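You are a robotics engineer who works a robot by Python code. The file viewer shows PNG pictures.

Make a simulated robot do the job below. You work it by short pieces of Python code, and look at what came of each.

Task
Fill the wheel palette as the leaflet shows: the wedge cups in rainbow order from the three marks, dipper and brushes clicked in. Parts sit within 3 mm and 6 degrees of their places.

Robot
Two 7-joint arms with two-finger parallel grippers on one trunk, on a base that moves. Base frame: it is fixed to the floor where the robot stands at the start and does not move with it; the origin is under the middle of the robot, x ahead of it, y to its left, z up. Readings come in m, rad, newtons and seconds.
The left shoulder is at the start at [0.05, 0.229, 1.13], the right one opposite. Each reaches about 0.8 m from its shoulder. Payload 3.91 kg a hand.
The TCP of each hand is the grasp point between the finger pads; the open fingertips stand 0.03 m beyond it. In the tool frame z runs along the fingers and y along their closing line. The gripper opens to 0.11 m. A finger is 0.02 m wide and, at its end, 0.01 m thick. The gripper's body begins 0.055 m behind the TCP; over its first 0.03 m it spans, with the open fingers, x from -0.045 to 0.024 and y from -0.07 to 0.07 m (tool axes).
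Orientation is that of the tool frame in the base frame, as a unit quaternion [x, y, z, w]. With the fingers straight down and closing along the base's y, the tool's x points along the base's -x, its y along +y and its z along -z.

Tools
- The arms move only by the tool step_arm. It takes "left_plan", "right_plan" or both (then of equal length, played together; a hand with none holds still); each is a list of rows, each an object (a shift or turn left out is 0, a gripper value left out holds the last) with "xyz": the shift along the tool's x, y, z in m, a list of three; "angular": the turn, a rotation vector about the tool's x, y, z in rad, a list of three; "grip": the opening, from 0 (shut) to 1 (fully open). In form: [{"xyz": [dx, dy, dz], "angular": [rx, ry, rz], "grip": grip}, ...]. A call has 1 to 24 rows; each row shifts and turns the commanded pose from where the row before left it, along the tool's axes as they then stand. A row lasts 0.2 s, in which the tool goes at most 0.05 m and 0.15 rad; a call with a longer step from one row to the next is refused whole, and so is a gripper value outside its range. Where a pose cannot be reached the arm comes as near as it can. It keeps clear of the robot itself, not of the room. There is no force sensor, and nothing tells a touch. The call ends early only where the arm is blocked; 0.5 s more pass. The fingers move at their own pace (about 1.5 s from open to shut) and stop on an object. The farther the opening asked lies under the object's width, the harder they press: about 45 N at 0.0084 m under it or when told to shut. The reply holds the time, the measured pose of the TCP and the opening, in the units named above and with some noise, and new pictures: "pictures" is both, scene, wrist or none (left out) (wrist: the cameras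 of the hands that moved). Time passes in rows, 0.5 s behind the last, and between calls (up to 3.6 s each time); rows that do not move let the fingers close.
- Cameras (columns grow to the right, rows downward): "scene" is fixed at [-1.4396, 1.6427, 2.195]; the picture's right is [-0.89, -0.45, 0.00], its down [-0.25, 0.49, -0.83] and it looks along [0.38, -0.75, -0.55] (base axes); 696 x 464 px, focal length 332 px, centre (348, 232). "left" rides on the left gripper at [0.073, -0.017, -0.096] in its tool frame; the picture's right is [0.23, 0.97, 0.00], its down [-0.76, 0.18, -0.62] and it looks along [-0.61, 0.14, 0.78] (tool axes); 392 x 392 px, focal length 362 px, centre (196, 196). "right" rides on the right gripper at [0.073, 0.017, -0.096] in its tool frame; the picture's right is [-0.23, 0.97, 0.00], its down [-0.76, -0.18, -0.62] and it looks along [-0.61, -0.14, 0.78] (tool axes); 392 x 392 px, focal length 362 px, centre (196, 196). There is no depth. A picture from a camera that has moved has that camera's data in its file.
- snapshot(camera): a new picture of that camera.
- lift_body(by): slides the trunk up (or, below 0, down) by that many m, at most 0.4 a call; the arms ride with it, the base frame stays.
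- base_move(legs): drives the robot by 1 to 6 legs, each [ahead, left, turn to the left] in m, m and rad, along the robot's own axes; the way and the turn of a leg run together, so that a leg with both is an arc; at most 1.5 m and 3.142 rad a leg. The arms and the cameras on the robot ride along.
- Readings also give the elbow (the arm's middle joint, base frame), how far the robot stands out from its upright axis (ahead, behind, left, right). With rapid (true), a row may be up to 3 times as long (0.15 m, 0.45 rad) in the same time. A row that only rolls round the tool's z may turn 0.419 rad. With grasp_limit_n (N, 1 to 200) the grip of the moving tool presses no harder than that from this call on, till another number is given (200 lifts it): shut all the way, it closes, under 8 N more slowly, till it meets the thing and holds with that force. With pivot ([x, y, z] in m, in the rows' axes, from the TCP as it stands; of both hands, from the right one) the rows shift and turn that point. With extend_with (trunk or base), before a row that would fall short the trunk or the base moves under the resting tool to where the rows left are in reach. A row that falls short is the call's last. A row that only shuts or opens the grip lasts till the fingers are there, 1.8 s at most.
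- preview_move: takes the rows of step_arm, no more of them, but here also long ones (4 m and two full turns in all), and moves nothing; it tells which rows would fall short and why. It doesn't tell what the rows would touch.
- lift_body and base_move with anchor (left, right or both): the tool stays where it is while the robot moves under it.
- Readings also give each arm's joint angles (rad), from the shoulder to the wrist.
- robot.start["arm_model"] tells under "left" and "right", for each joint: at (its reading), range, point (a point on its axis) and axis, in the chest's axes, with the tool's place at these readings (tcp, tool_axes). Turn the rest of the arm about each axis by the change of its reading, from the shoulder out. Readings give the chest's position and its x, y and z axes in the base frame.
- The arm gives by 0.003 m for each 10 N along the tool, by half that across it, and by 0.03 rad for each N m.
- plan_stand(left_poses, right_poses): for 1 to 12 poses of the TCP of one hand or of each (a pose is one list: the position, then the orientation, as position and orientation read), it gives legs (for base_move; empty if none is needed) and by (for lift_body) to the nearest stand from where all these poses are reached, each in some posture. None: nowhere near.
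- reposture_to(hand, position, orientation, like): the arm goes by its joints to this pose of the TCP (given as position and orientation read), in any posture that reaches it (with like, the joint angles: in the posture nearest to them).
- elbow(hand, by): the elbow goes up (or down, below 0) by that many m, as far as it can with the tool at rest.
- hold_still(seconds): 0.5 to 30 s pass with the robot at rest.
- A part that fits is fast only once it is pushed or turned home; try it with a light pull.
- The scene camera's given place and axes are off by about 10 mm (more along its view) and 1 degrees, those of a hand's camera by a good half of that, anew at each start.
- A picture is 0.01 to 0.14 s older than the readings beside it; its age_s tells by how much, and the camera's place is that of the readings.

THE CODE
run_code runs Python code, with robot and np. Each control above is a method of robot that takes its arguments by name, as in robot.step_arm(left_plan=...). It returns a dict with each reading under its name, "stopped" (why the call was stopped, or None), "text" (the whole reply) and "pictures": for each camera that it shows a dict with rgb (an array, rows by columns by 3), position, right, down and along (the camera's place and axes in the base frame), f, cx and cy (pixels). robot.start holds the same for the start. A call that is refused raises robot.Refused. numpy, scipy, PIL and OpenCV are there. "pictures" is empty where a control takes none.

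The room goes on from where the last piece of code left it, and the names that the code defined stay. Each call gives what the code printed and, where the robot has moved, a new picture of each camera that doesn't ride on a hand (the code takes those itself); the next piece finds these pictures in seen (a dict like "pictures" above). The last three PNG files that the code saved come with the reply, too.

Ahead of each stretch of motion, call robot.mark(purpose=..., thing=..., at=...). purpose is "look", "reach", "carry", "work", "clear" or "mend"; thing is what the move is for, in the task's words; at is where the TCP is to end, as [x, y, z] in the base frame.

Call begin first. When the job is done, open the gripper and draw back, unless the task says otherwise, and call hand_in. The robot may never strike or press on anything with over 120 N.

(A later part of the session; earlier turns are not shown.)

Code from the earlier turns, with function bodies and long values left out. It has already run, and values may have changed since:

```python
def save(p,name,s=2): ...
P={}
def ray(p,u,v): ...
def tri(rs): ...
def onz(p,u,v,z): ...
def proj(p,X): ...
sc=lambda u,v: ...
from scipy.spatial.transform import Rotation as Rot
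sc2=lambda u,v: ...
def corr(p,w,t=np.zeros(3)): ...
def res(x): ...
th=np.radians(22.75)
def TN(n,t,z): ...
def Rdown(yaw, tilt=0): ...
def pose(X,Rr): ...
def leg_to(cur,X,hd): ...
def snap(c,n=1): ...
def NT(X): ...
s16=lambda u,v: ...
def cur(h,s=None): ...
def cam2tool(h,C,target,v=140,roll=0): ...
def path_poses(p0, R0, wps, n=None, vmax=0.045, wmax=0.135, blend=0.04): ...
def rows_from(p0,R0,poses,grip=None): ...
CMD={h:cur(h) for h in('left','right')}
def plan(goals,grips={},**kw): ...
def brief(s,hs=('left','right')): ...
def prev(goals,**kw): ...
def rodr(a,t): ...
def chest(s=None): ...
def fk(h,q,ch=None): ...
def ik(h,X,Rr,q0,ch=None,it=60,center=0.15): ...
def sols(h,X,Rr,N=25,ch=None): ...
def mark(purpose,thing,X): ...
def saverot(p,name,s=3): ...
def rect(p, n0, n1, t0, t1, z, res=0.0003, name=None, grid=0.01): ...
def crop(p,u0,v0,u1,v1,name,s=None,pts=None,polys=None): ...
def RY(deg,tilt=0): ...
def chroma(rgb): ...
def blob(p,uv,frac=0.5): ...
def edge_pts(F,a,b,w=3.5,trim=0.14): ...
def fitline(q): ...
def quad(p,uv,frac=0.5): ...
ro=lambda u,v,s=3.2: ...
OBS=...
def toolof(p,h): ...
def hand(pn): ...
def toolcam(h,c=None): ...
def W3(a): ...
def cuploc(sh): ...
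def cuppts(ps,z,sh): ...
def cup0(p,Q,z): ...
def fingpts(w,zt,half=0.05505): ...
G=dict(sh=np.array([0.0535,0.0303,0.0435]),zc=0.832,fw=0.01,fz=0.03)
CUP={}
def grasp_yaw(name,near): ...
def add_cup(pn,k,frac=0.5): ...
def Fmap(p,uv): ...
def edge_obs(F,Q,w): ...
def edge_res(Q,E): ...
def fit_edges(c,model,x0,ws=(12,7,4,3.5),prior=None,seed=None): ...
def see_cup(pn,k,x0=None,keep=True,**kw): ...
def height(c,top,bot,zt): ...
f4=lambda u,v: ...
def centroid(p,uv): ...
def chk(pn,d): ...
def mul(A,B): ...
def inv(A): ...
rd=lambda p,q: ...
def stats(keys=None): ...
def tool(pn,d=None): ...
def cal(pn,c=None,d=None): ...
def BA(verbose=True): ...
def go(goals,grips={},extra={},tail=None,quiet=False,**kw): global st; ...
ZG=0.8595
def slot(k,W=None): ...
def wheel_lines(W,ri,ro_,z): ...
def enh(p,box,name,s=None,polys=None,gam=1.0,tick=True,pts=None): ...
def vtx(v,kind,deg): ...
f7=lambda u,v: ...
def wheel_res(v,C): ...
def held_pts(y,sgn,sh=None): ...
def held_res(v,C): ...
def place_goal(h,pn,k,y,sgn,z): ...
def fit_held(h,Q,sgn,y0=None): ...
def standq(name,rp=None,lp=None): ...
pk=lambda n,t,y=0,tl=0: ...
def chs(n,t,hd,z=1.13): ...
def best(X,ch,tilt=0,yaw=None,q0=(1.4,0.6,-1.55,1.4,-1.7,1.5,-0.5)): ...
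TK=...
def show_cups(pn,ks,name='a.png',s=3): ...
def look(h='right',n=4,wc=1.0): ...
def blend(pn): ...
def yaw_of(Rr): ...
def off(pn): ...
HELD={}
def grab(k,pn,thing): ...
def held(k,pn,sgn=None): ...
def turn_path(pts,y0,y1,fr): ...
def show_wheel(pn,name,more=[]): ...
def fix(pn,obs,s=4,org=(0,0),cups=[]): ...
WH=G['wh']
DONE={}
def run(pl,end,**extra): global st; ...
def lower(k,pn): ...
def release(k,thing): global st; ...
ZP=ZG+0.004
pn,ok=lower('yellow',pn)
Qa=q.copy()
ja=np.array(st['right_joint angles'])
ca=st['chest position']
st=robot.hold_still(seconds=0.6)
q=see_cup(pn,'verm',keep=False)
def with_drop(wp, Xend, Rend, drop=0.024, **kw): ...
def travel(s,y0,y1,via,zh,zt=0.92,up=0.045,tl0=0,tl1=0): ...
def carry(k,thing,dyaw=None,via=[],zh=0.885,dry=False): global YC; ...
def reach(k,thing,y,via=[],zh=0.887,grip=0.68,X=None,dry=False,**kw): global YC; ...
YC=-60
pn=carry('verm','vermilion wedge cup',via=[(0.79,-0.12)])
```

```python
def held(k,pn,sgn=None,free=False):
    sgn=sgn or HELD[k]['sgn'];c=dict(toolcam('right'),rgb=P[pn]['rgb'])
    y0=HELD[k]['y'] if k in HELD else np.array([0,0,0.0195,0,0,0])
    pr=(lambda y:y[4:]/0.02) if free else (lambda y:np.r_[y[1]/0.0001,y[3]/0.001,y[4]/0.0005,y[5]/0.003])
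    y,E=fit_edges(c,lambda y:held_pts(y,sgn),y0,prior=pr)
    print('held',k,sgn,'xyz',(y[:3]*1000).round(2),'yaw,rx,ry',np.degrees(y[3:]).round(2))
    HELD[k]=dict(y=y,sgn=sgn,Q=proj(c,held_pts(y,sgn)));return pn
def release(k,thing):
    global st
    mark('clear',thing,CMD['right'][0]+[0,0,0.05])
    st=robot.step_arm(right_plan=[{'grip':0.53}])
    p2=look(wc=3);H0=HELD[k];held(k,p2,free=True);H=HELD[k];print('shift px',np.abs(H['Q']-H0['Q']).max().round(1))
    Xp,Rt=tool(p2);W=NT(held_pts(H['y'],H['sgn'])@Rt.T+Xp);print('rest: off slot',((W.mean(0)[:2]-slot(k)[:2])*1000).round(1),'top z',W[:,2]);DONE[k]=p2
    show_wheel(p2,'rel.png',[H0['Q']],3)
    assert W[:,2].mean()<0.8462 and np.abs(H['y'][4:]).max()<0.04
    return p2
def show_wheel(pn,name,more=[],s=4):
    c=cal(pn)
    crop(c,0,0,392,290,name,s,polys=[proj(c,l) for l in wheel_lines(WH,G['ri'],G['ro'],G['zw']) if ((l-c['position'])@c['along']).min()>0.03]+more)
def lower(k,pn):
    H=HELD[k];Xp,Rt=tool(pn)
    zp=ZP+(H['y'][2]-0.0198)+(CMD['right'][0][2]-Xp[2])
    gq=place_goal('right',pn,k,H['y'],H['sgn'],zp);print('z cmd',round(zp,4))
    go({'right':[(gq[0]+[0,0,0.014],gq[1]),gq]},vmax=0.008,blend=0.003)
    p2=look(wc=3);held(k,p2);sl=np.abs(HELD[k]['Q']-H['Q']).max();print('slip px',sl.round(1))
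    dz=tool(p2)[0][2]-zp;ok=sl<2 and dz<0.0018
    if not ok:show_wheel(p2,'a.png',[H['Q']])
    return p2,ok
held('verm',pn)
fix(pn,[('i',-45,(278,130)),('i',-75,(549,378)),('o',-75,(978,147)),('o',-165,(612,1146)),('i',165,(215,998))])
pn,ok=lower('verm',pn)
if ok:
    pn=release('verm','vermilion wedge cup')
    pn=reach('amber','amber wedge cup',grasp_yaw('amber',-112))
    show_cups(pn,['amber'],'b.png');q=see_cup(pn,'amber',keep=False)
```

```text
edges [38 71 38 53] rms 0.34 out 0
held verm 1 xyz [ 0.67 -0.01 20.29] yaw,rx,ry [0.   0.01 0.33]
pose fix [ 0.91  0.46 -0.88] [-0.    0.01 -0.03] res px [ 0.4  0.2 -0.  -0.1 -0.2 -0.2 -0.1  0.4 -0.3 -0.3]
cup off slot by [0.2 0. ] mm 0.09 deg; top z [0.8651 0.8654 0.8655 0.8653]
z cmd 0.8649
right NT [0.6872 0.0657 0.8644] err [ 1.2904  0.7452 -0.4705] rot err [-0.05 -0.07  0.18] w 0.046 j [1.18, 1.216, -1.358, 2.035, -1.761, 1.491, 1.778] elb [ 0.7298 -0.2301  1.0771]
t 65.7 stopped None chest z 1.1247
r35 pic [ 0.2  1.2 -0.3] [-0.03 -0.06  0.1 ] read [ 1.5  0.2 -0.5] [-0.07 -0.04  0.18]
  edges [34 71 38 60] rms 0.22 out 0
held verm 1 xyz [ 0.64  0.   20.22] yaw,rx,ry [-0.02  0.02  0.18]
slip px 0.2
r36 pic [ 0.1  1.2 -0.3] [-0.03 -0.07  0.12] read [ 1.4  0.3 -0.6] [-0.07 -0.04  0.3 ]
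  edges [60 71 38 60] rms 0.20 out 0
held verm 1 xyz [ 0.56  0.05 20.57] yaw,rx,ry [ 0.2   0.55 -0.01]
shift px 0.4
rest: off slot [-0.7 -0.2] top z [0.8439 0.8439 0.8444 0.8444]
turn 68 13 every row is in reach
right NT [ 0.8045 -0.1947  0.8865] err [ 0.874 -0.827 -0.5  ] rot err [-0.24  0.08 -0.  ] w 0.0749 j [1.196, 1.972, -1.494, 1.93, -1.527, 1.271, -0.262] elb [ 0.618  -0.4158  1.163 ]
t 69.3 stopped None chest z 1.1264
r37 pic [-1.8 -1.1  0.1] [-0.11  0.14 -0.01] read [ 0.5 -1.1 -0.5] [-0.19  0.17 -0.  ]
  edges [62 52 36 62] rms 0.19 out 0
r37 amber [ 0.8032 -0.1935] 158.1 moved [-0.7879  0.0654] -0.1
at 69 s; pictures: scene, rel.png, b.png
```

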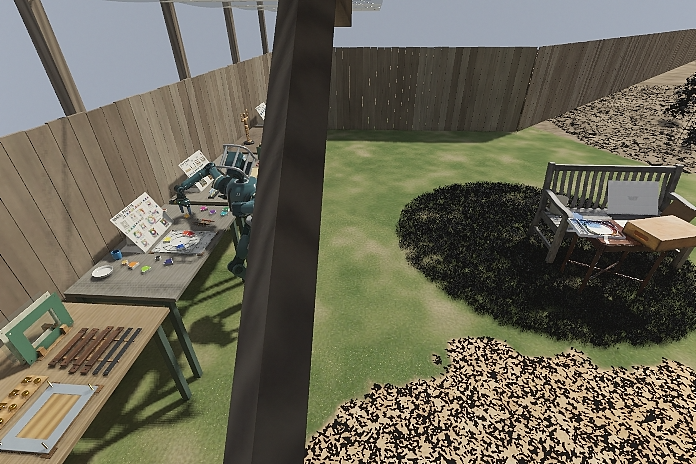

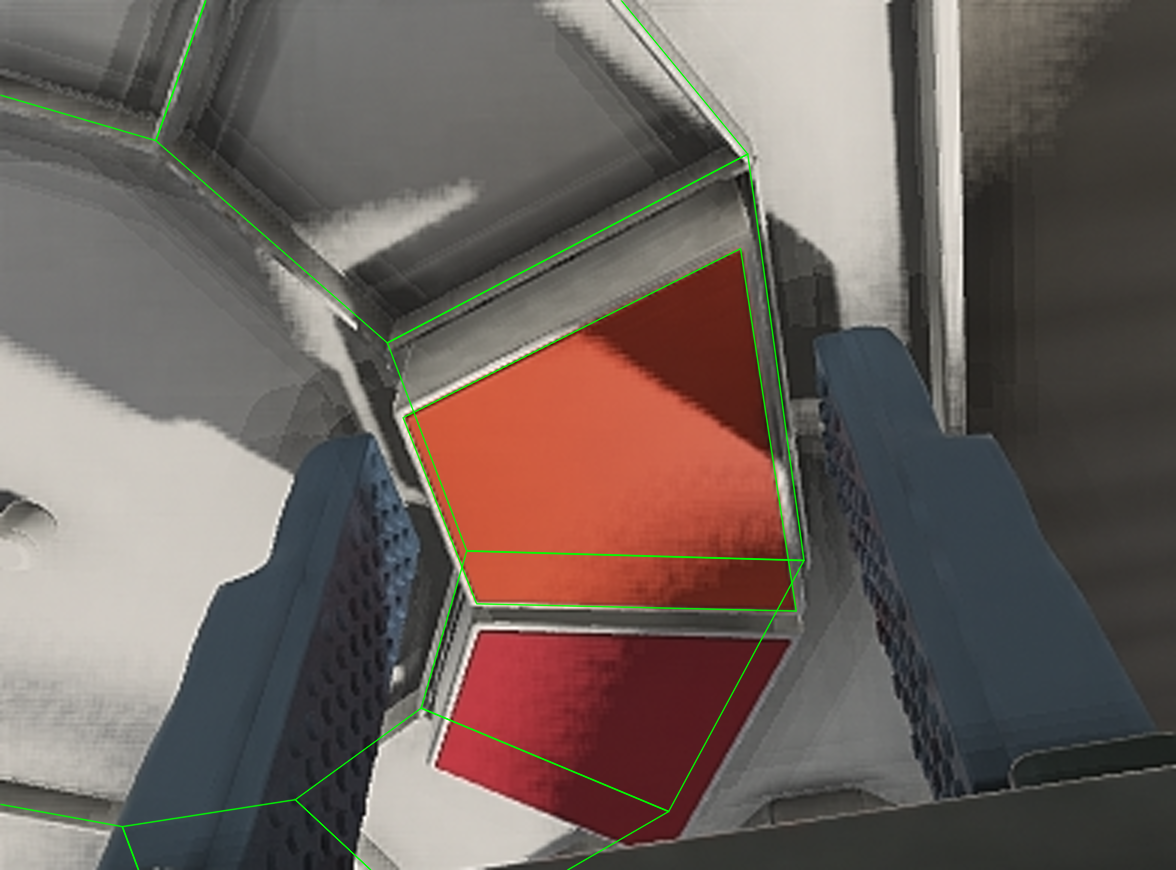

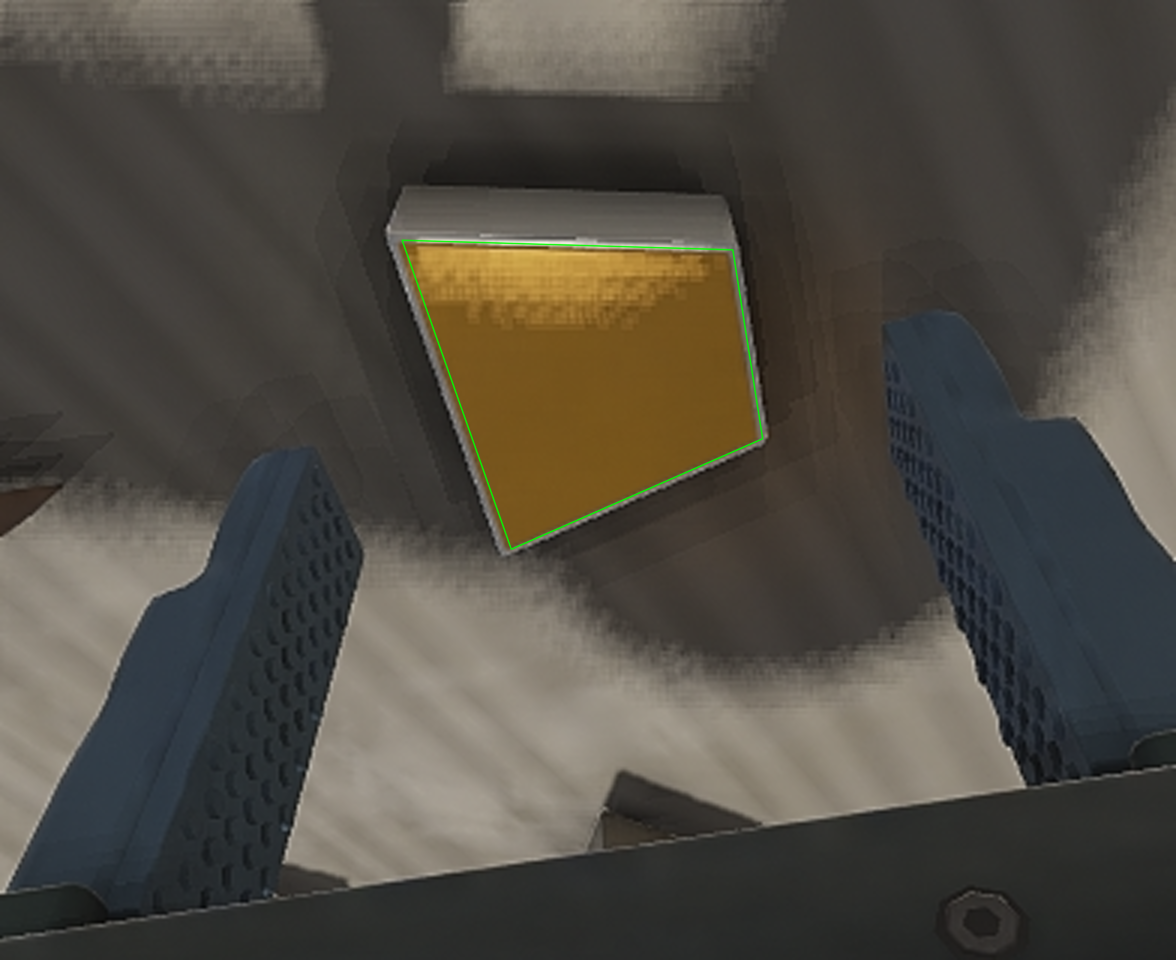

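```python
pn=grab('amber',pn,'amber wedge cup')
pn=carry('amber','amber wedge cup',dyaw=172,via=[(0.765,-0.04)])
```

```text
right NT [ 0.8038 -0.1947  0.8593] err [ 0.9259 -0.8827 -0.2   ] rot err [-0.24  0.08  0.11] w 0.0457 j [1.164, 1.941, -1.555, 1.915, -1.553, 1.182, -0.248] elb [ 0.6255 -0.4073  1.161 ]
t 72.1 stopped None chest z 1.1264
r38 pic [-0.3  0.1  0.8] [-0.09  0.13 -0.11] read [ 0.5 -1.2 -0.2] [-0.19  0.17  0.11]
  edges [66 58 24 72] rms 0.17 out 2
held amber -1 xyz [-0.1  -0.02 20.28] yaw,rx,ry [-0.06  0.02  0.47]
turn 172 25 every row is in reach
right NT [0.7658 0.1117 0.8855] err [0.0394 0.2753 0.5   ] rot err [ 0.14 -0.33  0.09] w 0.0457 j [1.274, 1.079, -1.337, 1.662, -1.717, 1.555, -2.651] elb [ 0.7345 -0.1885  1.0824]
t 78.0 stopped None chest z 1.1267
r39 pic [-0.7  0.8  2.2] [ 0.   -0.3  -0.02] read [0.1 0.2 0.5] [ 0.   -0.36  0.09]
  edges [50 13 20 72] rms 0.22 out 2
held amber -1 xyz [-0.44 -0.18 20.88] yaw,rx,ry [0.13 0.01 0.93]
at 78 s; pictures: scene, a.png, b.png
```

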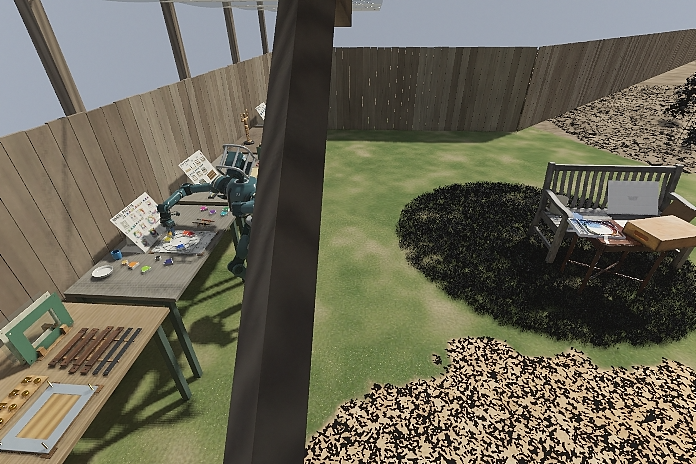

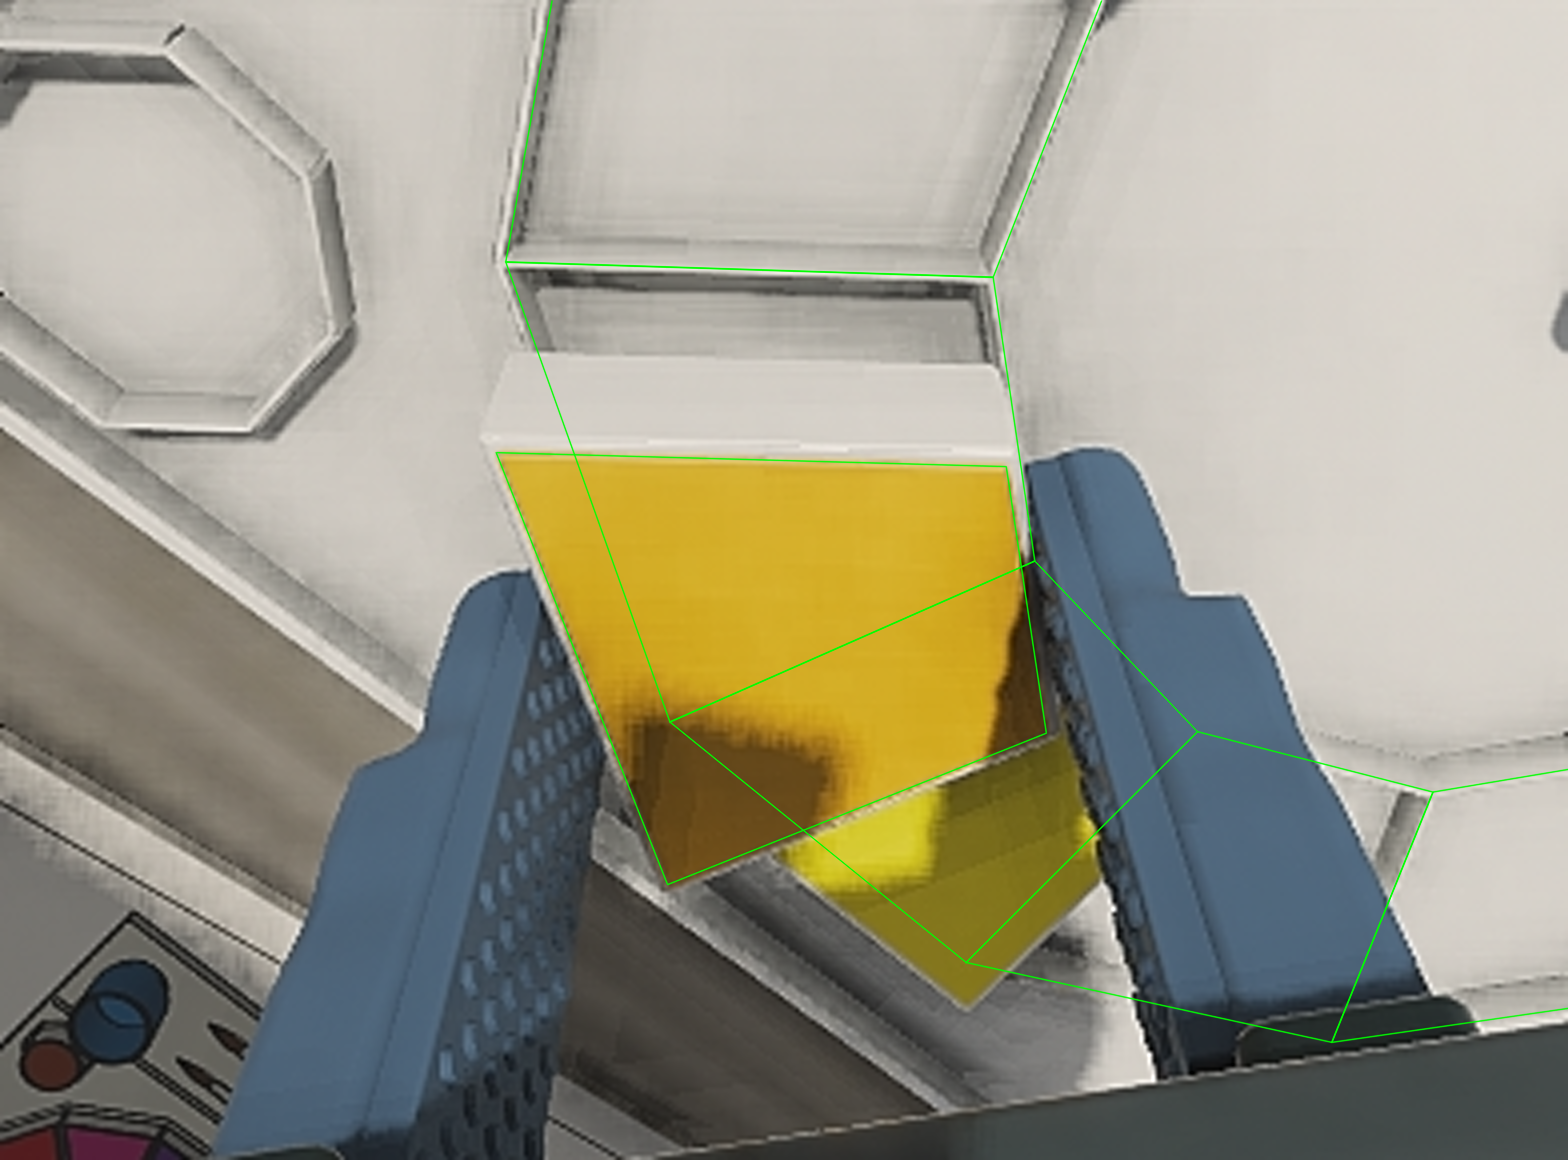

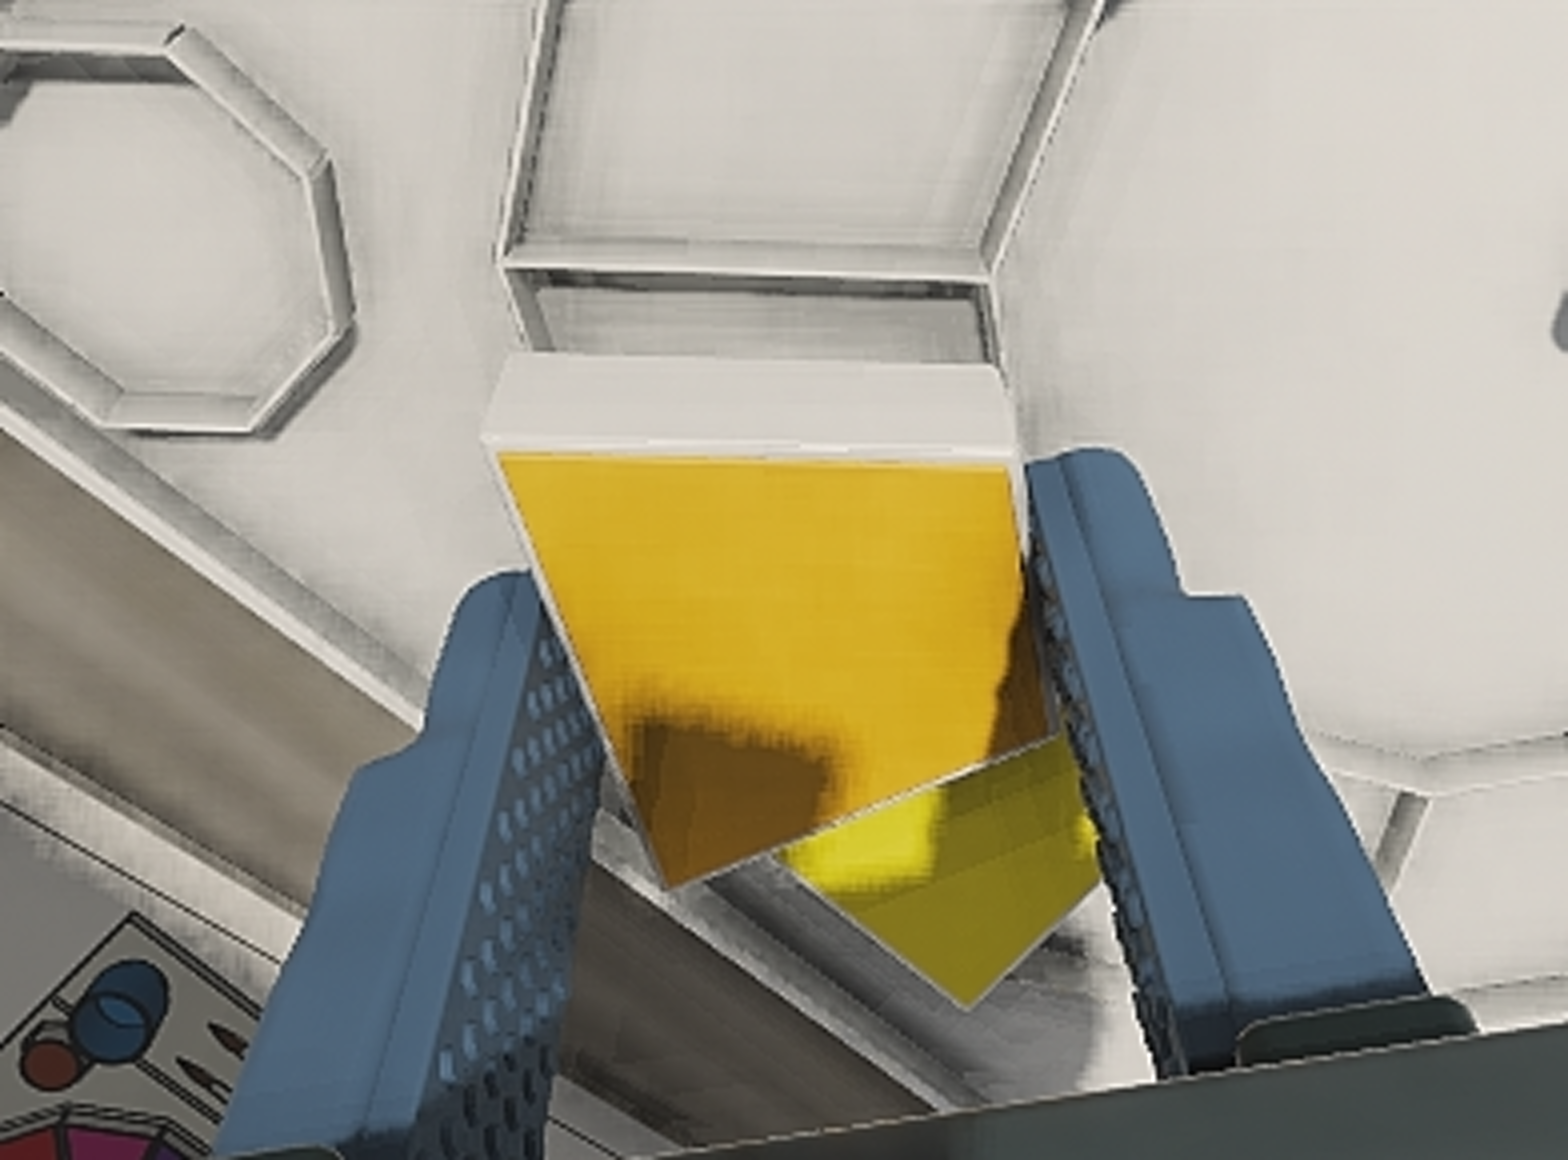

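```python
HELD['amber']['y']=np.array([-0.1e-3,-0.02e-3,20.3e-3,0,0,0.005])
fix(pn,[('o',-45,(503,264)),('i',-45,(992,278)),('i',45,(1429,795))])
pn,ok=lower('amber',pn)
if ok: pn=release('amber','amber wedge cup')
TK2={k:TK[k] for k in 'org nav pur mag grn cya lim blk och'.split()}
TK2.update({('s'+k[:4]):tuple(slot(k)[:2]) for k in('orange','navy','purple','magenta','green','cyan','lime')});TK2['wBL']=(0.797,0.267,15);TK2['wFL']=(0.577,0.267,15)
def best2(X,ch,tilt=0):
    o=[best(X,ch,tilt,q0=q0)[0] for q0 in[(1.4,0.6,-1.55,1.4,-1.7,1.5,-0.5),(1.0,0.6,-1.3,2.0,-1.7,1.5,-0.5)]];return max(o)
print(' '*22+' '.join('%5s'%k for k in TK2))
for n,t,hd,z in [(0.25,0.3,20,1.13),(0.25,0.26,25,1.13),(0.24,0.24,30,1.13),(0.23,0.24,30,1.13),(0.265,0.33,12,1.13),(0.22,0.2,40,1.13),(0.25,0.3,20,1.17),(0.24,0.26,28,1.16)]:
    ch=chs(n,t,hd,z);print('%.2f %5.2f %3d %.2f   '%(n,t,hd,z),' '.join('%5.2f'%best2(TN(*a[:2],0.865),ch,*(a[2:])) for a in TK2.values()))
```

```text
pose fix [-0.3   0.08 -0.12] [-0.    0.    0.03] res px [ 0.1 -0.1 -0.3  0.3  0.4 -0.3]
cup off slot by [-0.4  0.4] mm 0.06 deg; top z [0.8656 0.8655 0.8653 0.8654]
z cmd 0.8641
right NT [0.766  0.1097 0.8635] err [ 0.8129 -1.4311 -0.6151] rot err [ 0.04 -0.09 -0.12] w 0.0457 j [1.236, 1.075, -1.351, 1.648, -1.738, 1.506, -2.656] elb [ 0.7349 -0.1888  1.0773]
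t 79.1 stopped None chest z 1.1267
r40 pic [0.5 0.3 0.5] [ 0.05  0.01 -0.02] read [ 0.2 -1.6 -0.6] [ 0.   -0.1  -0.12]
  edges [50 46 23 72] rms 0.18 out 0
held amber -1 xyz [-0.5  -0.16 20.76] yaw,rx,ry [0.   0.02 0.26]
slip px 0.8
r41 pic [0.6 0.4 0.6] [ 0.07  0.   -0.04] read [ 0.3 -1.6 -0.6] [ 0.   -0.1  -0.12]
  edges [56 58 38 72] rms 0.09 out 0
held amber -1 xyz [-0.38  0.02 20.99] yaw,rx,ry [0.11 0.26 0.51]
shift px 0.8
rest: off slot [ 0.6 -0. ] top z [0.8435 0.8432 0.8428 0.843 ]
                        org   nav   pur   mag   grn   cya   lim   blk   och soran snavy spurp smage sgree scyan slime   wBL   wFL
0.25  0.30  20 1.13     0.22  0.58  0.48  0.69  0.32  0.21  0.54  0.58  0.37  0.52  0.14  0.05  0.07  0.58  0.47  0.58  0.72  0.00
0.25  0.26  25 1.13     0.17  0.58  0.34  0.68  0.17  0.10  0.53  0.58  0.37  0.45  0.13  0.02  0.02  0.58  0.46  0.58  0.70  0.02
0.24  0.24  30 1.13     0.17  0.58  0.25  0.57  0.10  0.06  0.57  0.58  0.38  0.43  0.12  0.01  0.00  0.58  0.46  0.58  0.69  0.03
0.23  0.24  30 1.13     0.01  0.58  0.28  0.61  0.12  0.07  0.57  0.58  0.28  0.47  0.15  0.04  0.04  0.58  0.49  0.58  0.73  0.05
0.27  0.33  12 1.13     0.16  0.59  0.65  0.52  0.50  0.37  0.44  0.58  0.30  0.58  0.16  0.08  0.11  0.58  0.49  0.58  0.75  0.01
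0.22  0.20  40 1.13     0.17  0.58  0.11  0.38  0.05  0.03  0.57  0.58  0.39  0.40  0.12  0.00 -1.00  0.58  0.45  0.59  0.68  0.04
0.25  0.30  20 1.17     0.11  0.62  0.55  0.63  0.39  0.30  0.52  0.63  0.28  0.57  0.19  0.10  0.12  0.64  0.51  0.65  0.76  0.06
0.24  0.26  28 1.16     0.16  0.61  0.36  0.69  0.19  0.15  0.60  0.62  0.35  0.49  0.15  0.05  0.06  0.62  0.48  0.64  0.72  0.05
at 80 s; pictures: scene, rel.png
```

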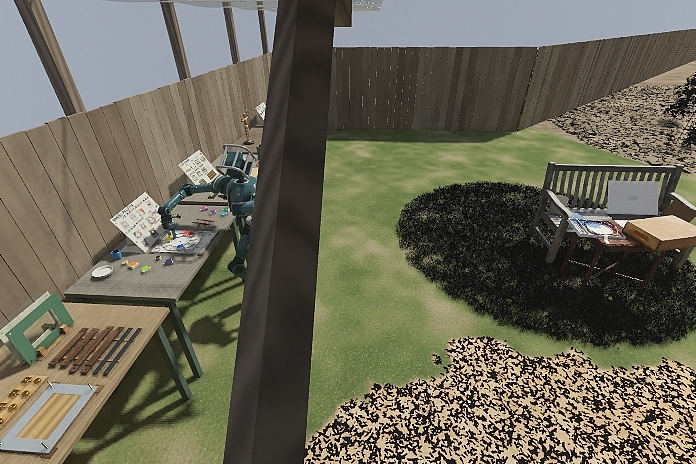

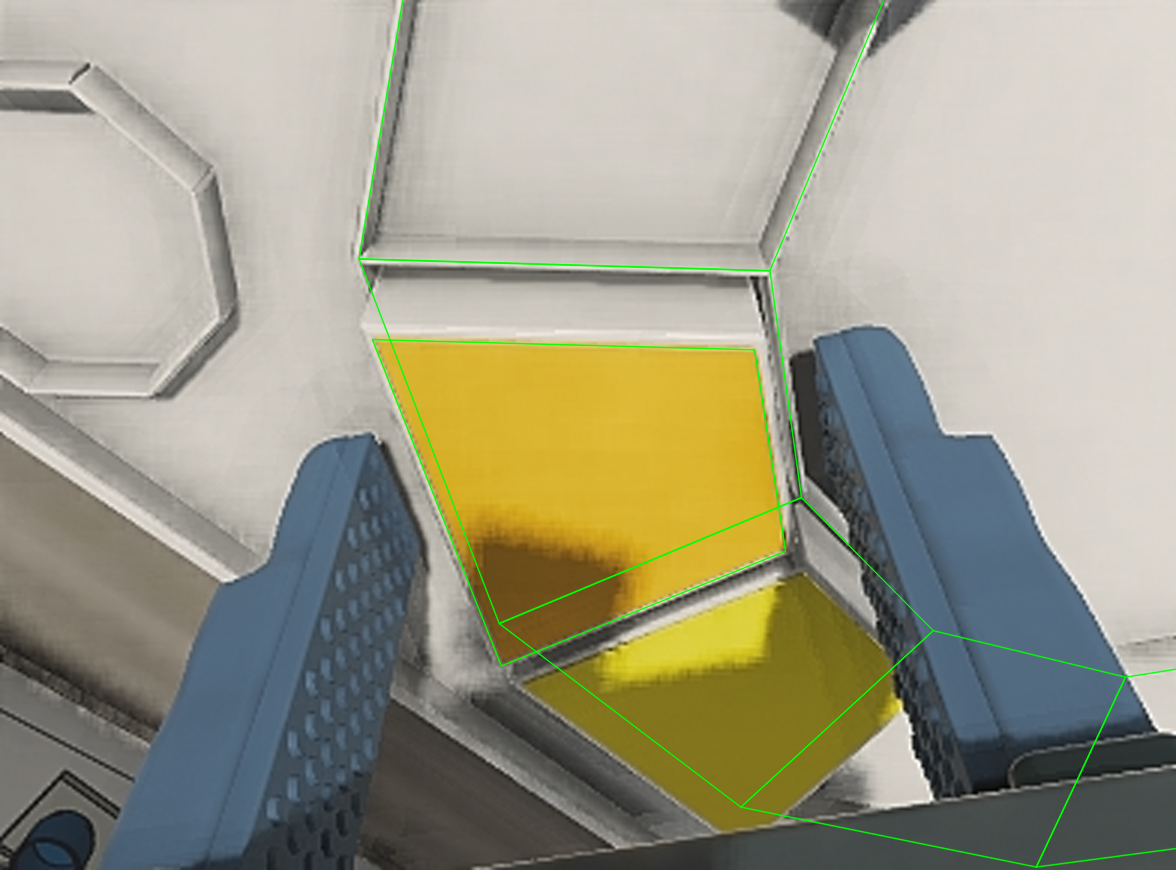

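```python
Q0={'right':(1.4,0.6,-1.55,1.4,-1.7,1.5,-0.5),'left':(1.4,0.6,-1.55,1.4,1.4,-1.5,0.5)}
def bestH(h,X,ch,yaw=None,tilt=0):
    s=1 if h=='left' else -1
    sh=ch[0]+ch[1]@[0.05,0.229*s,0];d=NT(X-sh);b=np.degrees(np.arctan2(d[1],d[0]))
    q0=np.array(Q0[h]);hd=np.degrees(np.arctan2(ch[1][1,0],ch[1][0,0])-th);q0[1]=np.clip(0.6+s*np.radians(b-hd),-0.3,2.3)
    y=b-60 if yaw is None else yaw
    q0[6]=np.clip(np.radians(y-(b-40)) if h=='left' else -np.radians(y-(b+40))-np.pi,-2.9,2.9)
    q,e,mg,pts=ik(h,X,RY(y,tilt),q0,ch,it=40)
    mg[3]=min(mg[3],q[3]-0.35);return (mg[:6].min() if e<0.002 else -1),q,pts
TL={k:TK[k][:2] for k in 'org nav lim blk och'.split()};TL.update({('s'+k[:4]):tuple(slot(k)[:2]) for k in('orange','navy','lime')});TL['wBL']=(0.797,0.267);TL['wFL']=(0.577,0.267)
TR={k:TK[k] for k in 'pur mag grn cya'.split()};TR.update({('s'+k[:4]):tuple(slot(k)[:2]) for k in('purple','magenta','green','cyan')})
print(' '*22+' '.join('%5s'%k for k in list(TL)+list(TR)))
for n,t,hd,z in [(0.265,0.17,-10,1.13),(0.265,0.15,-12,1.13),(0.265,0.2,-12,1.13),(0.275,0.18,-8,1.13)]:
    ch=chs(n,t,hd,z);print('%.2f %5.2f %3d %.2f   '%(n,t,hd,z),' '.join('%5.2f'%bestH(h,TN(*a,0.865),ch)[0] for h,T in(('left',TL),('right',TR)) for a in T.values()))
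# left arm: joint-space ways from the start posture into the elbow-out posture
chM=chs(0.265,0.18,-11);q0=np.array(st['left_joint angles']);pL0=fk('left',q0,chM)[0];print('left hand then at',NT(pL0))
def dev(qa,qb,ch):
    ps=np.array([fk('left',qa+(qb-qa)*s,ch)[0] for s in np.linspace(0,1,15)]);a,b=ps[0],ps[-1];u=(b-a)/max(np.linalg.norm(b-a),1e-6)
    tt=np.clip((ps-a)@u,0,np.linalg.norm(b-a));return np.linalg.norm(ps-a-tt[:,None]*u,axis=1).max(),min(a[2],b[2])-ps[:,2].min()
res=[]
for n,t,z,tl in [(0.75,0.5,1.0,0),(0.85,0.55,1.05,0),(0.8,0.7,1.05,0),(0.85,0.6,1.1,20),(0.7,0.85,1.1,0),(0.85,0.65,1.25,20)]:
    for q1 in(1.0,1.5):
        for y in(0,-60):
            q,e,mg,_=ik('left',TN(n,t,z),RY(y,tl),(q1,0.9,-1.0,1.0,1.0,-1.5,0),chM,center=0)
            if e<0.002:print(n,t,z,tl,y,q.round(2),np.round(dev(q0,q,chM),2))
```

```text
org   nav   lim   blk   och soran snavy slime   wBL   wFL   pur   mag   grn   cya spurp smage sgree scyan
0.27  0.17 -10 1.13     0.56  0.27  0.59  0.56  0.32  0.54  0.36  0.55  0.55  0.13  0.59  0.58  0.59  0.34  0.54  0.58  0.15  0.19
0.27  0.15 -12 1.13     0.57  0.25  0.61  0.57  0.38  0.55  0.28  0.55  0.55  0.08  0.58  0.58  0.55  0.32  0.44  0.58  0.03  0.07
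0.27  0.20 -12 1.13     0.56  0.24  0.59  0.56  0.41  0.53  0.40  0.55  0.55  0.16  0.59  0.58  0.65  0.43  0.58  0.58  0.20  0.24
0.28  0.18  -8 1.13     0.56  0.26  0.58  0.55  0.35  0.50  0.38  0.55  0.55  0.15  0.61  0.59  0.57  0.31  0.57  0.52  0.26  0.28
left hand then at [0.484  0.7327 1.0625]
0.75 0.5 1.0 0 0 [ 1.04  1.24 -0.72  1.8   1.48 -1.94  0.67] [0.4 0. ]
0.75 0.5 1.0 0 -60 [ 1.11  1.26 -0.81  1.8   1.5  -1.9  -0.38] [0.41 0.  ]
0.75 0.5 1.0 0 0 [ 1.17  1.28 -0.9   1.8   1.52 -1.88  0.67] [0.43 0.  ]
0.75 0.5 1.0 0 -60 [ 1.24  1.29 -0.98  1.8   1.54 -1.85 -0.37] [0.44 0.  ]
0.85 0.55 1.05 0 0 [ 1.44  1.01 -0.95  1.19  1.3  -2.01  0.29] [0.39 0.  ]
0.85 0.55 1.05 0 -60 [ 1.44  1.01 -0.95  1.19  1.3  -2.01 -0.76] [0.39 0.  ]
0.85 0.55 1.05 0 0 [ 1.44  1.01 -0.95  1.19  1.3  -2.01  0.29] [0.39 0.  ]
0.85 0.55 1.05 0 -60 [ 1.49  1.03 -1.04  1.19  1.35 -1.98 -0.75] [0.4 0. ]
0.8 0.7 1.05 0 0 [ 1.37  1.23 -0.82  1.05  1.21 -2.01 -0.1 ] [0.35 0.  ]
0.8 0.7 1.05 0 -60 [ 1.38  1.23 -0.84  1.05  1.22 -2.   -1.14] [0.35 0.  ]
0.8 0.7 1.05 0 0 [ 1.45  1.25 -0.95  1.05  1.27 -1.98 -0.09] [0.37 0.  ]
0.8 0.7 1.05 0 -60 [ 1.49  1.26 -1.03  1.05  1.3  -1.96 -1.13] [0.38 0.  ]
0.85 0.6 1.1 20 0 [ 1.31  1.17 -0.68  1.38  1.21 -1.84  0.22] [0.36 0.  ]
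0.85 0.6 1.1 20 -60 [ 1.44  1.1  -0.74  1.04  1.43 -1.95 -0.93] [0.35 0.  ]
0.85 0.6 1.1 20 0 [ 1.43  1.22 -0.86  1.38  1.29 -1.78  0.24] [0.39 0.  ]
0.85 0.6 1.1 20 -60 [ 1.52  1.13 -0.89  1.04  1.51 -1.9  -0.92] [0.37 0.  ]
at 80 s; pictures: none, as the robot has not moved
```

```python
def virt(ch):
    cp,cR=chest();T=mul((cp,Rot.from_matrix(cR)),inv((ch[0],Rot.from_matrix(ch[1]))));return lambda w:mul(T,w)
CMD['left']=cur('left');V=virt(chM)
def pv(h,wps,V=lambda w:w):
    rows=rows_from(*CMD[h],[V(w) for w in wps]);return robot.preview_move(**{h+'_plan':rows})['text']
tail=[(TN(0.865,0.435,0.89),RY(85)),(TN(0.8,0.35,0.92),RY(60)),(TN(0.732,0.078,0.865),RY(30))]
for name,w in [('direct',[]),
  ('t50',[(TN(0.8,0.6,1.05),RY(-10,50)),(TN(0.8,0.35,1.05),RY(-10,50)),(TN(0.75,0.4,1.0),RY(0,0))]),
  ('t35',[(TN(0.8,0.6,1.02),RY(-10,35)),(TN(0.8,0.35,1.02),RY(-10,35)),(TN(0.75,0.4,1.0),RY(0,0))]),
  ('t35low',[(TN(0.8,0.6,0.97),RY(-10,35)),(TN(0.8,0.35,0.97),RY(-10,35)),(TN(0.75,0.4,0.97),RY(0,0))]),
  ('t20ext',[(TN(0.9,0.65,0.98),RY(10,20)),(TN(0.85,0.4,0.98),RY(10,20))]),
  ('t0ext',[(TN(0.85,0.65,0.95),RY(10,0)),(TN(0.85,0.4,0.95),RY(10,0))]),
  ]:
    print(name,pv('left',w+tail,V))
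```

```text
direct left hand would fall short: row 2, 3 (row 2: the arm would meet the robot's body; short by 0.036 m and 0.14 rad; another posture of the arm reaches the last pose; with extend_with the robot looks for a place from which the rows are in reach)
t50 left hand would fall short: row 2, 3, 4, 5, 6 (row 2: the arm would meet the robot's body; short by 0.047 m and 0.0 rad; another posture of the arm reaches the last pose; with extend_with the robot looks for a place from which the rows are in reach)
t35 left hand would fall short: row 2, 3, 4, 5, 6 (row 2: the arm would meet the robot's body; short by 0.047 m and 0.0 rad; another posture of the arm reaches the last pose; with extend_with the robot looks for a place from which the rows are in reach)
t35low left hand would fall short: row 2, 3, 4, 5, 6 (row 2: the arm would meet the robot's body; short by 0.052 m and 0.0 rad; another posture of the arm reaches the last pose; with extend_with the robot looks for a place from which the rows are in reach)
t20ext left hand would fall short: row 2, 4, 5 (row 2: the arm would meet the robot's body; short by 0.008 m and 0.0 rad; another posture of the arm reaches the last pose; with extend_with the robot looks for a place from which the rows are in reach)
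t0ext left hand would fall short: row 4, 5 (row 4: the arm would meet the robot's body; short by 0.037 m and 0.14 rad; another posture of the arm reaches the last pose; with extend_with the robot looks for a place from which the rows are in reach)
at 80 s; pictures: scene
```

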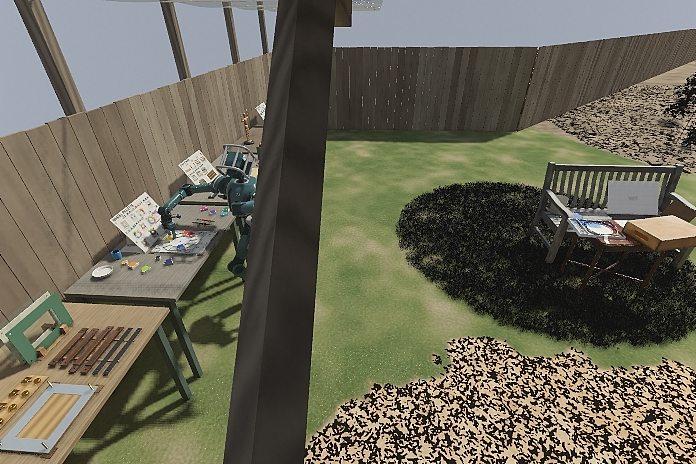

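```python
mark('clear','amber wedge cup',CMD['right'][0]+[0,0,0.12])
Xc,Rc=CMD['right']
wp=[(Xc+[0,0,0.05],Rc),(TN(0.70,0.085,0.99),RY(35))]
pl=plan({'right':wp})['right_plan'];pl[2]['grip']=0.68;run(pl,wp[-1])
pn=look();crop(P[pn],0,0,392,320,'a.png',3)
def drive(n,t,hd,anchor=None):
    global st
    lg=leg_to(st['robot x, y, heading'],TN(n,t,0),th+np.radians(hd))
    st=robot.base_move(legs=[lg],**({'anchor':anchor} if anchor else {}))
    print('stopped',st['stopped'],'base',NT(np.array([*st['robot x, y, heading'][:2],0])),np.degrees(st['robot x, y, heading'][2]-th).round(1),'t',st['time_s'])
    for h in CMD:CMD[h]=cur(h);print(h,NT(CMD[h][0]),round(yaw_of(CMD[h][1])))
mark('reach','orange wedge cup',TN(0.865,0.435,ZG))
drive(0.262,0.18,-11)
pr=look('right',wc=0);plf=look('left',wc=0)
crop(P[pr],0,0,392,320,'b.png',3);crop(P[plf],0,0,392,320,'c.png',3)
```

```text
right NT [0.7016 0.0843 0.9889] err [ 1.7298  0.0152 -1.1   ] rot err [0.1  0.06 0.15] w 0.075 j [1.415, 1.152, -1.208, 1.946, -1.552, 1.798, -1.997] elb [ 0.7353 -0.2061  1.1125]
t 81.4 stopped None chest z 1.1267
r42 pic [ 2.  -0.2 -0.2] [-0.02 -0.2   0.15] read [ 1.6 -0.7 -1.1] [0.11 0.01 0.15]
stopped None base [0.2633 0.1808 0.    ] -11.1 t 84.8
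left [0.4818 0.7316 1.0599] -11
right [ 0.6057 -0.2089  0.989 ] -32
r43 pic [1.  1.2 1.2] [-0.13  0.   -0.16] read [0. 0. 0.] [0. 0. 0.]
l11 pic [-0.8 -1.4 -1.3] [ 0.   -0.02  0.03] read [0. 0. 0.] [0. 0. 0.]
at 85 s; pictures: scene, a.png, b.png, c.png
```

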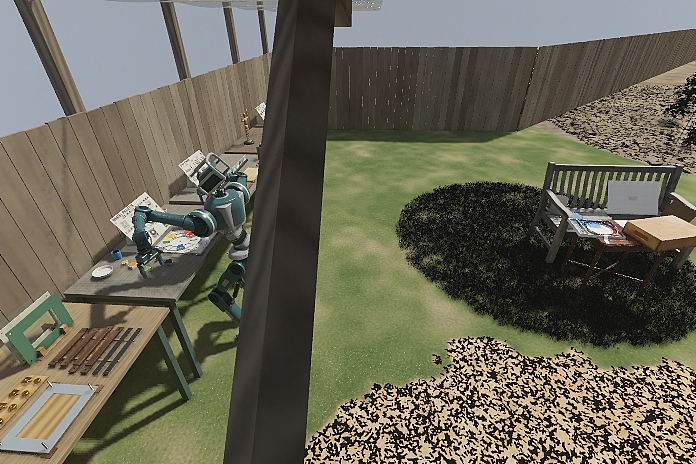

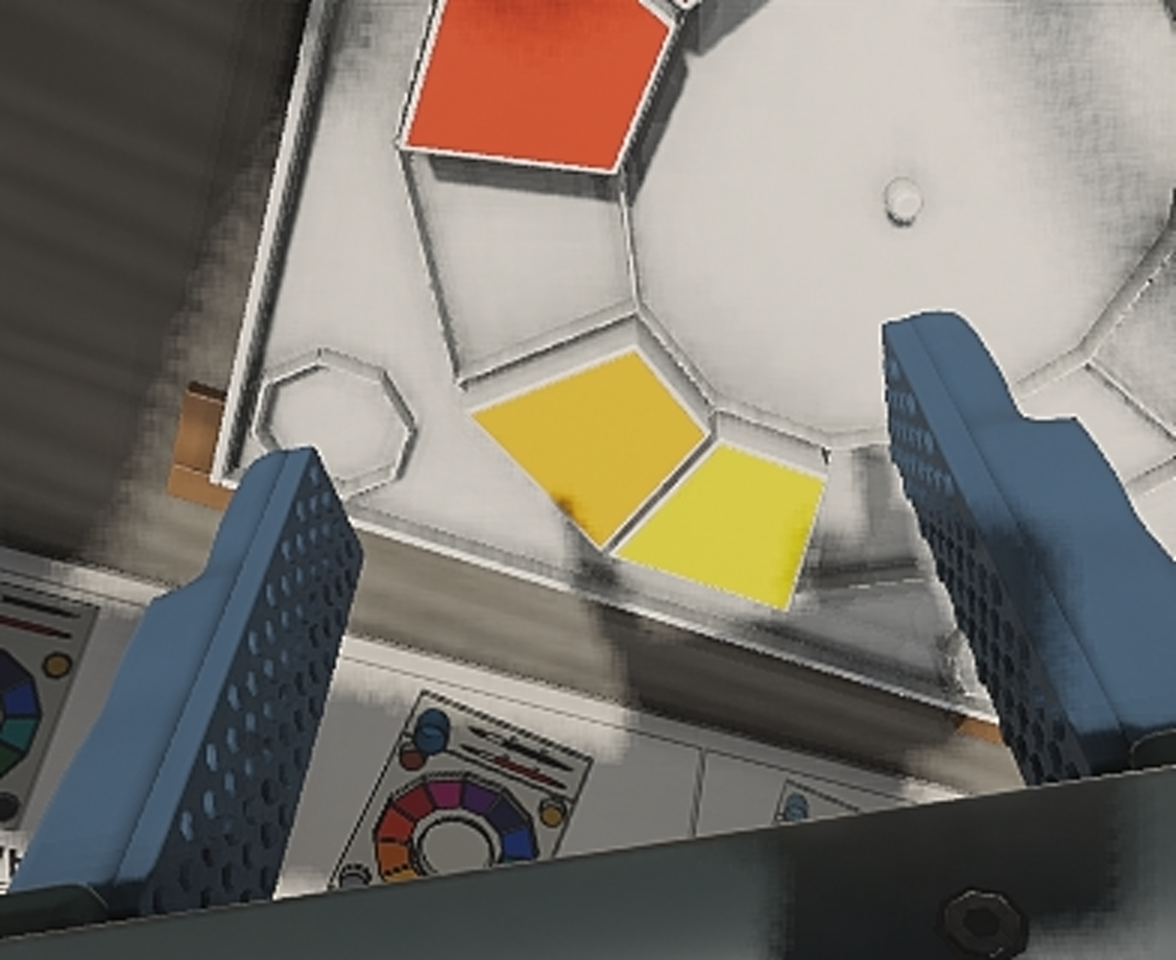

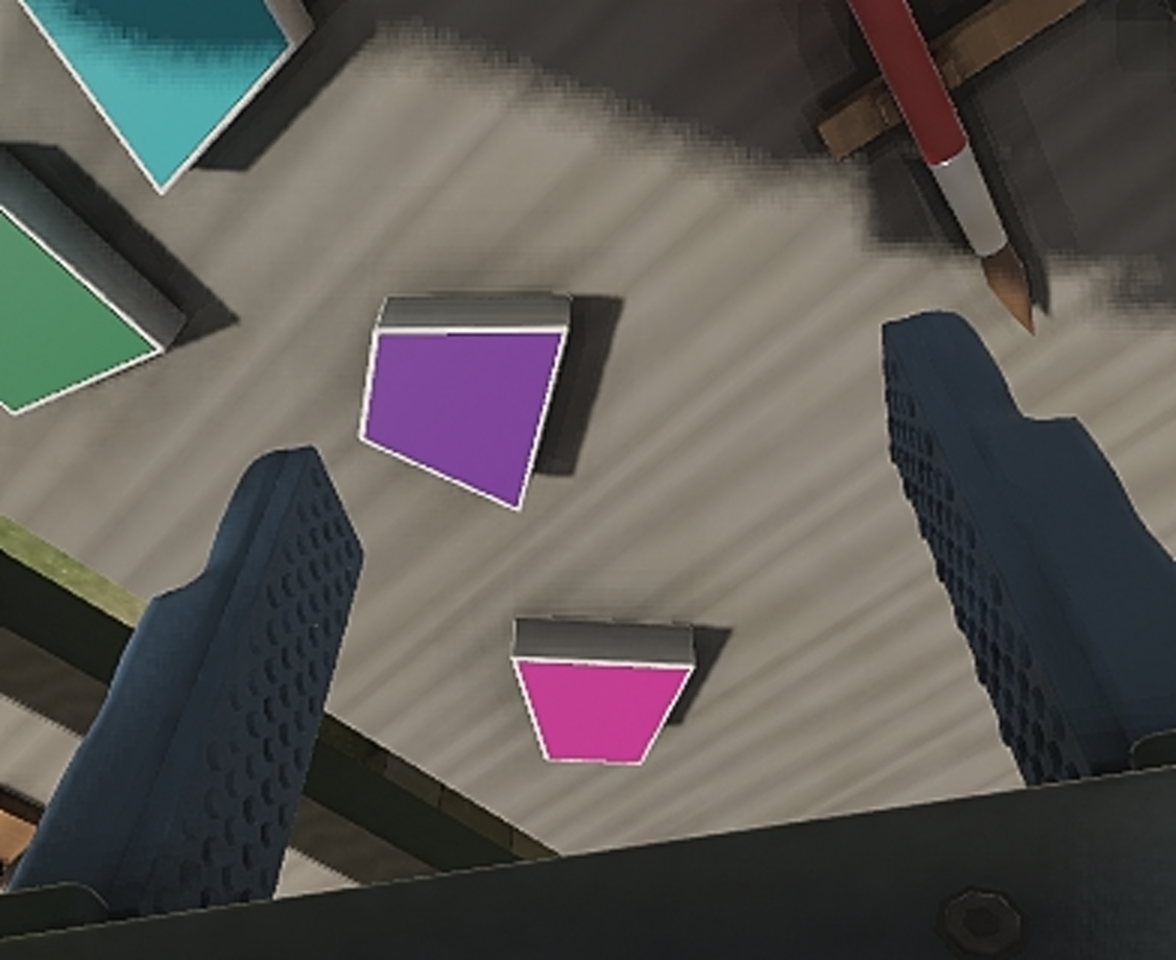

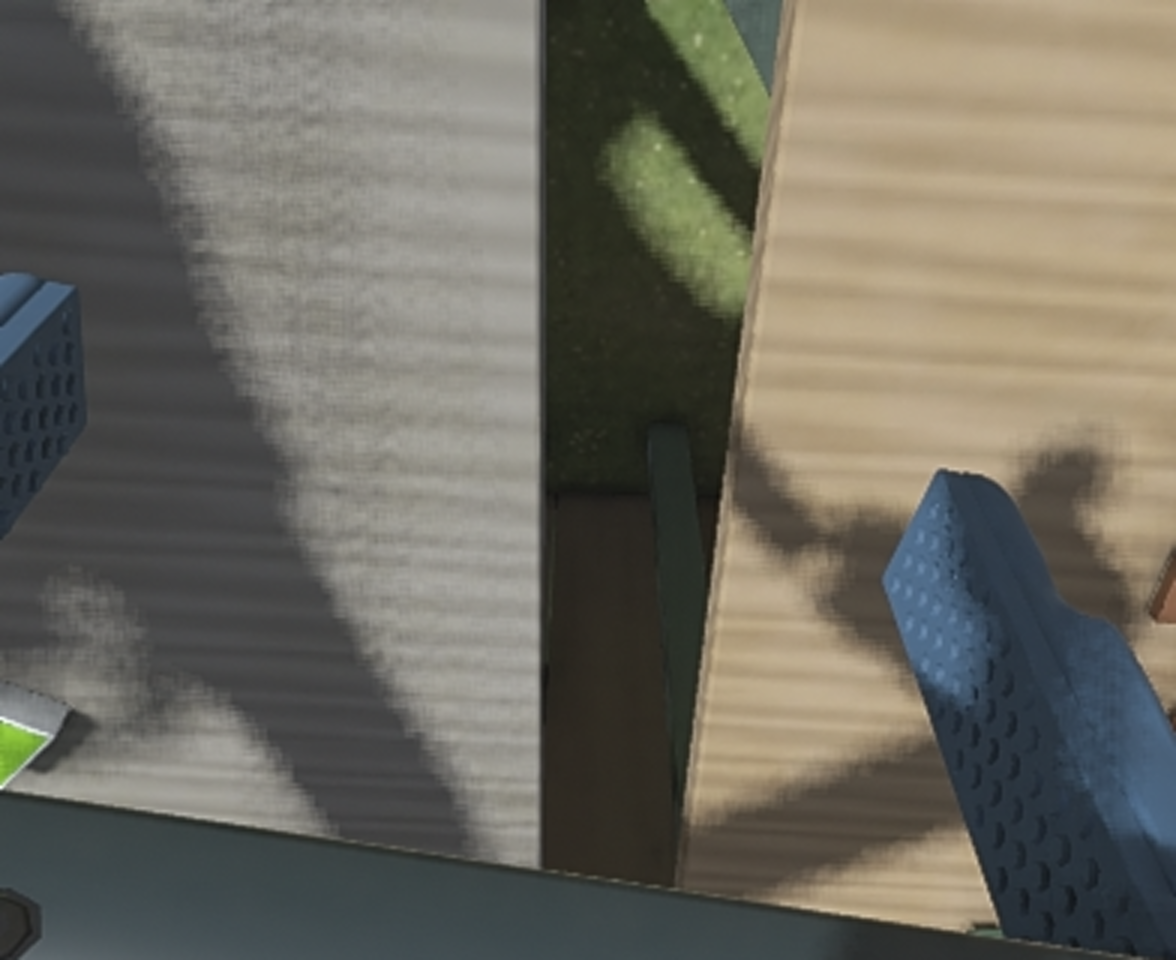

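```python
for k,uv in dict(purple=(465,405),magenta=(603,708)).items():
    Q=quad(cal(pr),(uv[0]/3,uv[1]/3));OBS.append((pr,k,Q));CUP[k]=cup0(cal(pr),Q,G['zc']);print(k,CUP[k][:2],np.degrees(CUP[k][2]))
mark('reach','orange wedge cup',TN(0.865,0.435,ZG))
done=False
for n,t,z,y,tl in [(0.80,0.55,1.0,-40,10),(0.84,0.58,1.0,-50,10),(0.88,0.6,1.0,-50,10)]:
    for q1 in (1.4,1.0):
        gl=(TN(n,t,z),RY(y,tl))
        qL,e,mg,pts=ik('left',*gl,(q1,0.9,-1.2,1.3,1.3,-1.5,0),center=0.1 if q1>1.2 else 0);print(n,t,qL.round(2),round(e,4))
        if e>0.002:continue
        try:
            st=robot.reposture_to(hand='left',position=[float(a) for a in gl[0]],orientation=[float(a) for a in gl[1].as_quat()],like=[float(a) for a in qL]);done=True;break
        except robot.Refused as ex:print('refused',ex)
    if done:break
if done:
    CMD['left']=gl;brief(st);pn=look('left');crop(P[pn],0,0,392,320,'a.png',3)
```

```text
purple [ 0.6237 -0.2779] 30.843698035799008
magenta [ 0.7295 -0.3312] 131.17670086412394
0.8 0.55 [ 1.45  1.35 -1.23  1.57  1.59 -1.62 -0.28] 0.0
left NT [0.8005 0.5487 0.9995] err [ 0.9303 -0.9793 -0.5   ] rot err [-0.08  0.15 -0.08] w 0.1102 j [1.309, 1.333, -1.073, 1.567, 1.559, -1.648, -0.284] elb [0.5015 0.6654 1.1161]
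right NT [ 0.6059 -0.2086  0.989 ] err [-0.1339 -0.4458 -0.608 ] rot err [0.06 0.02 0.08] w 0.075 j [1.388, 1.15, -1.192, 1.948, -1.564, 1.796, -2.0] elb [ 0.3499 -0.3547  1.111 ]
t 94.2 stopped None chest z 1.1318
l12 pic [-0.3 -0.5 -0.3] [-0.06  0.21 -0.05] read [ 0.5 -1.3 -0.5] [-0.02  0.17 -0.08]
at 94 s; pictures: scene, a.png
```

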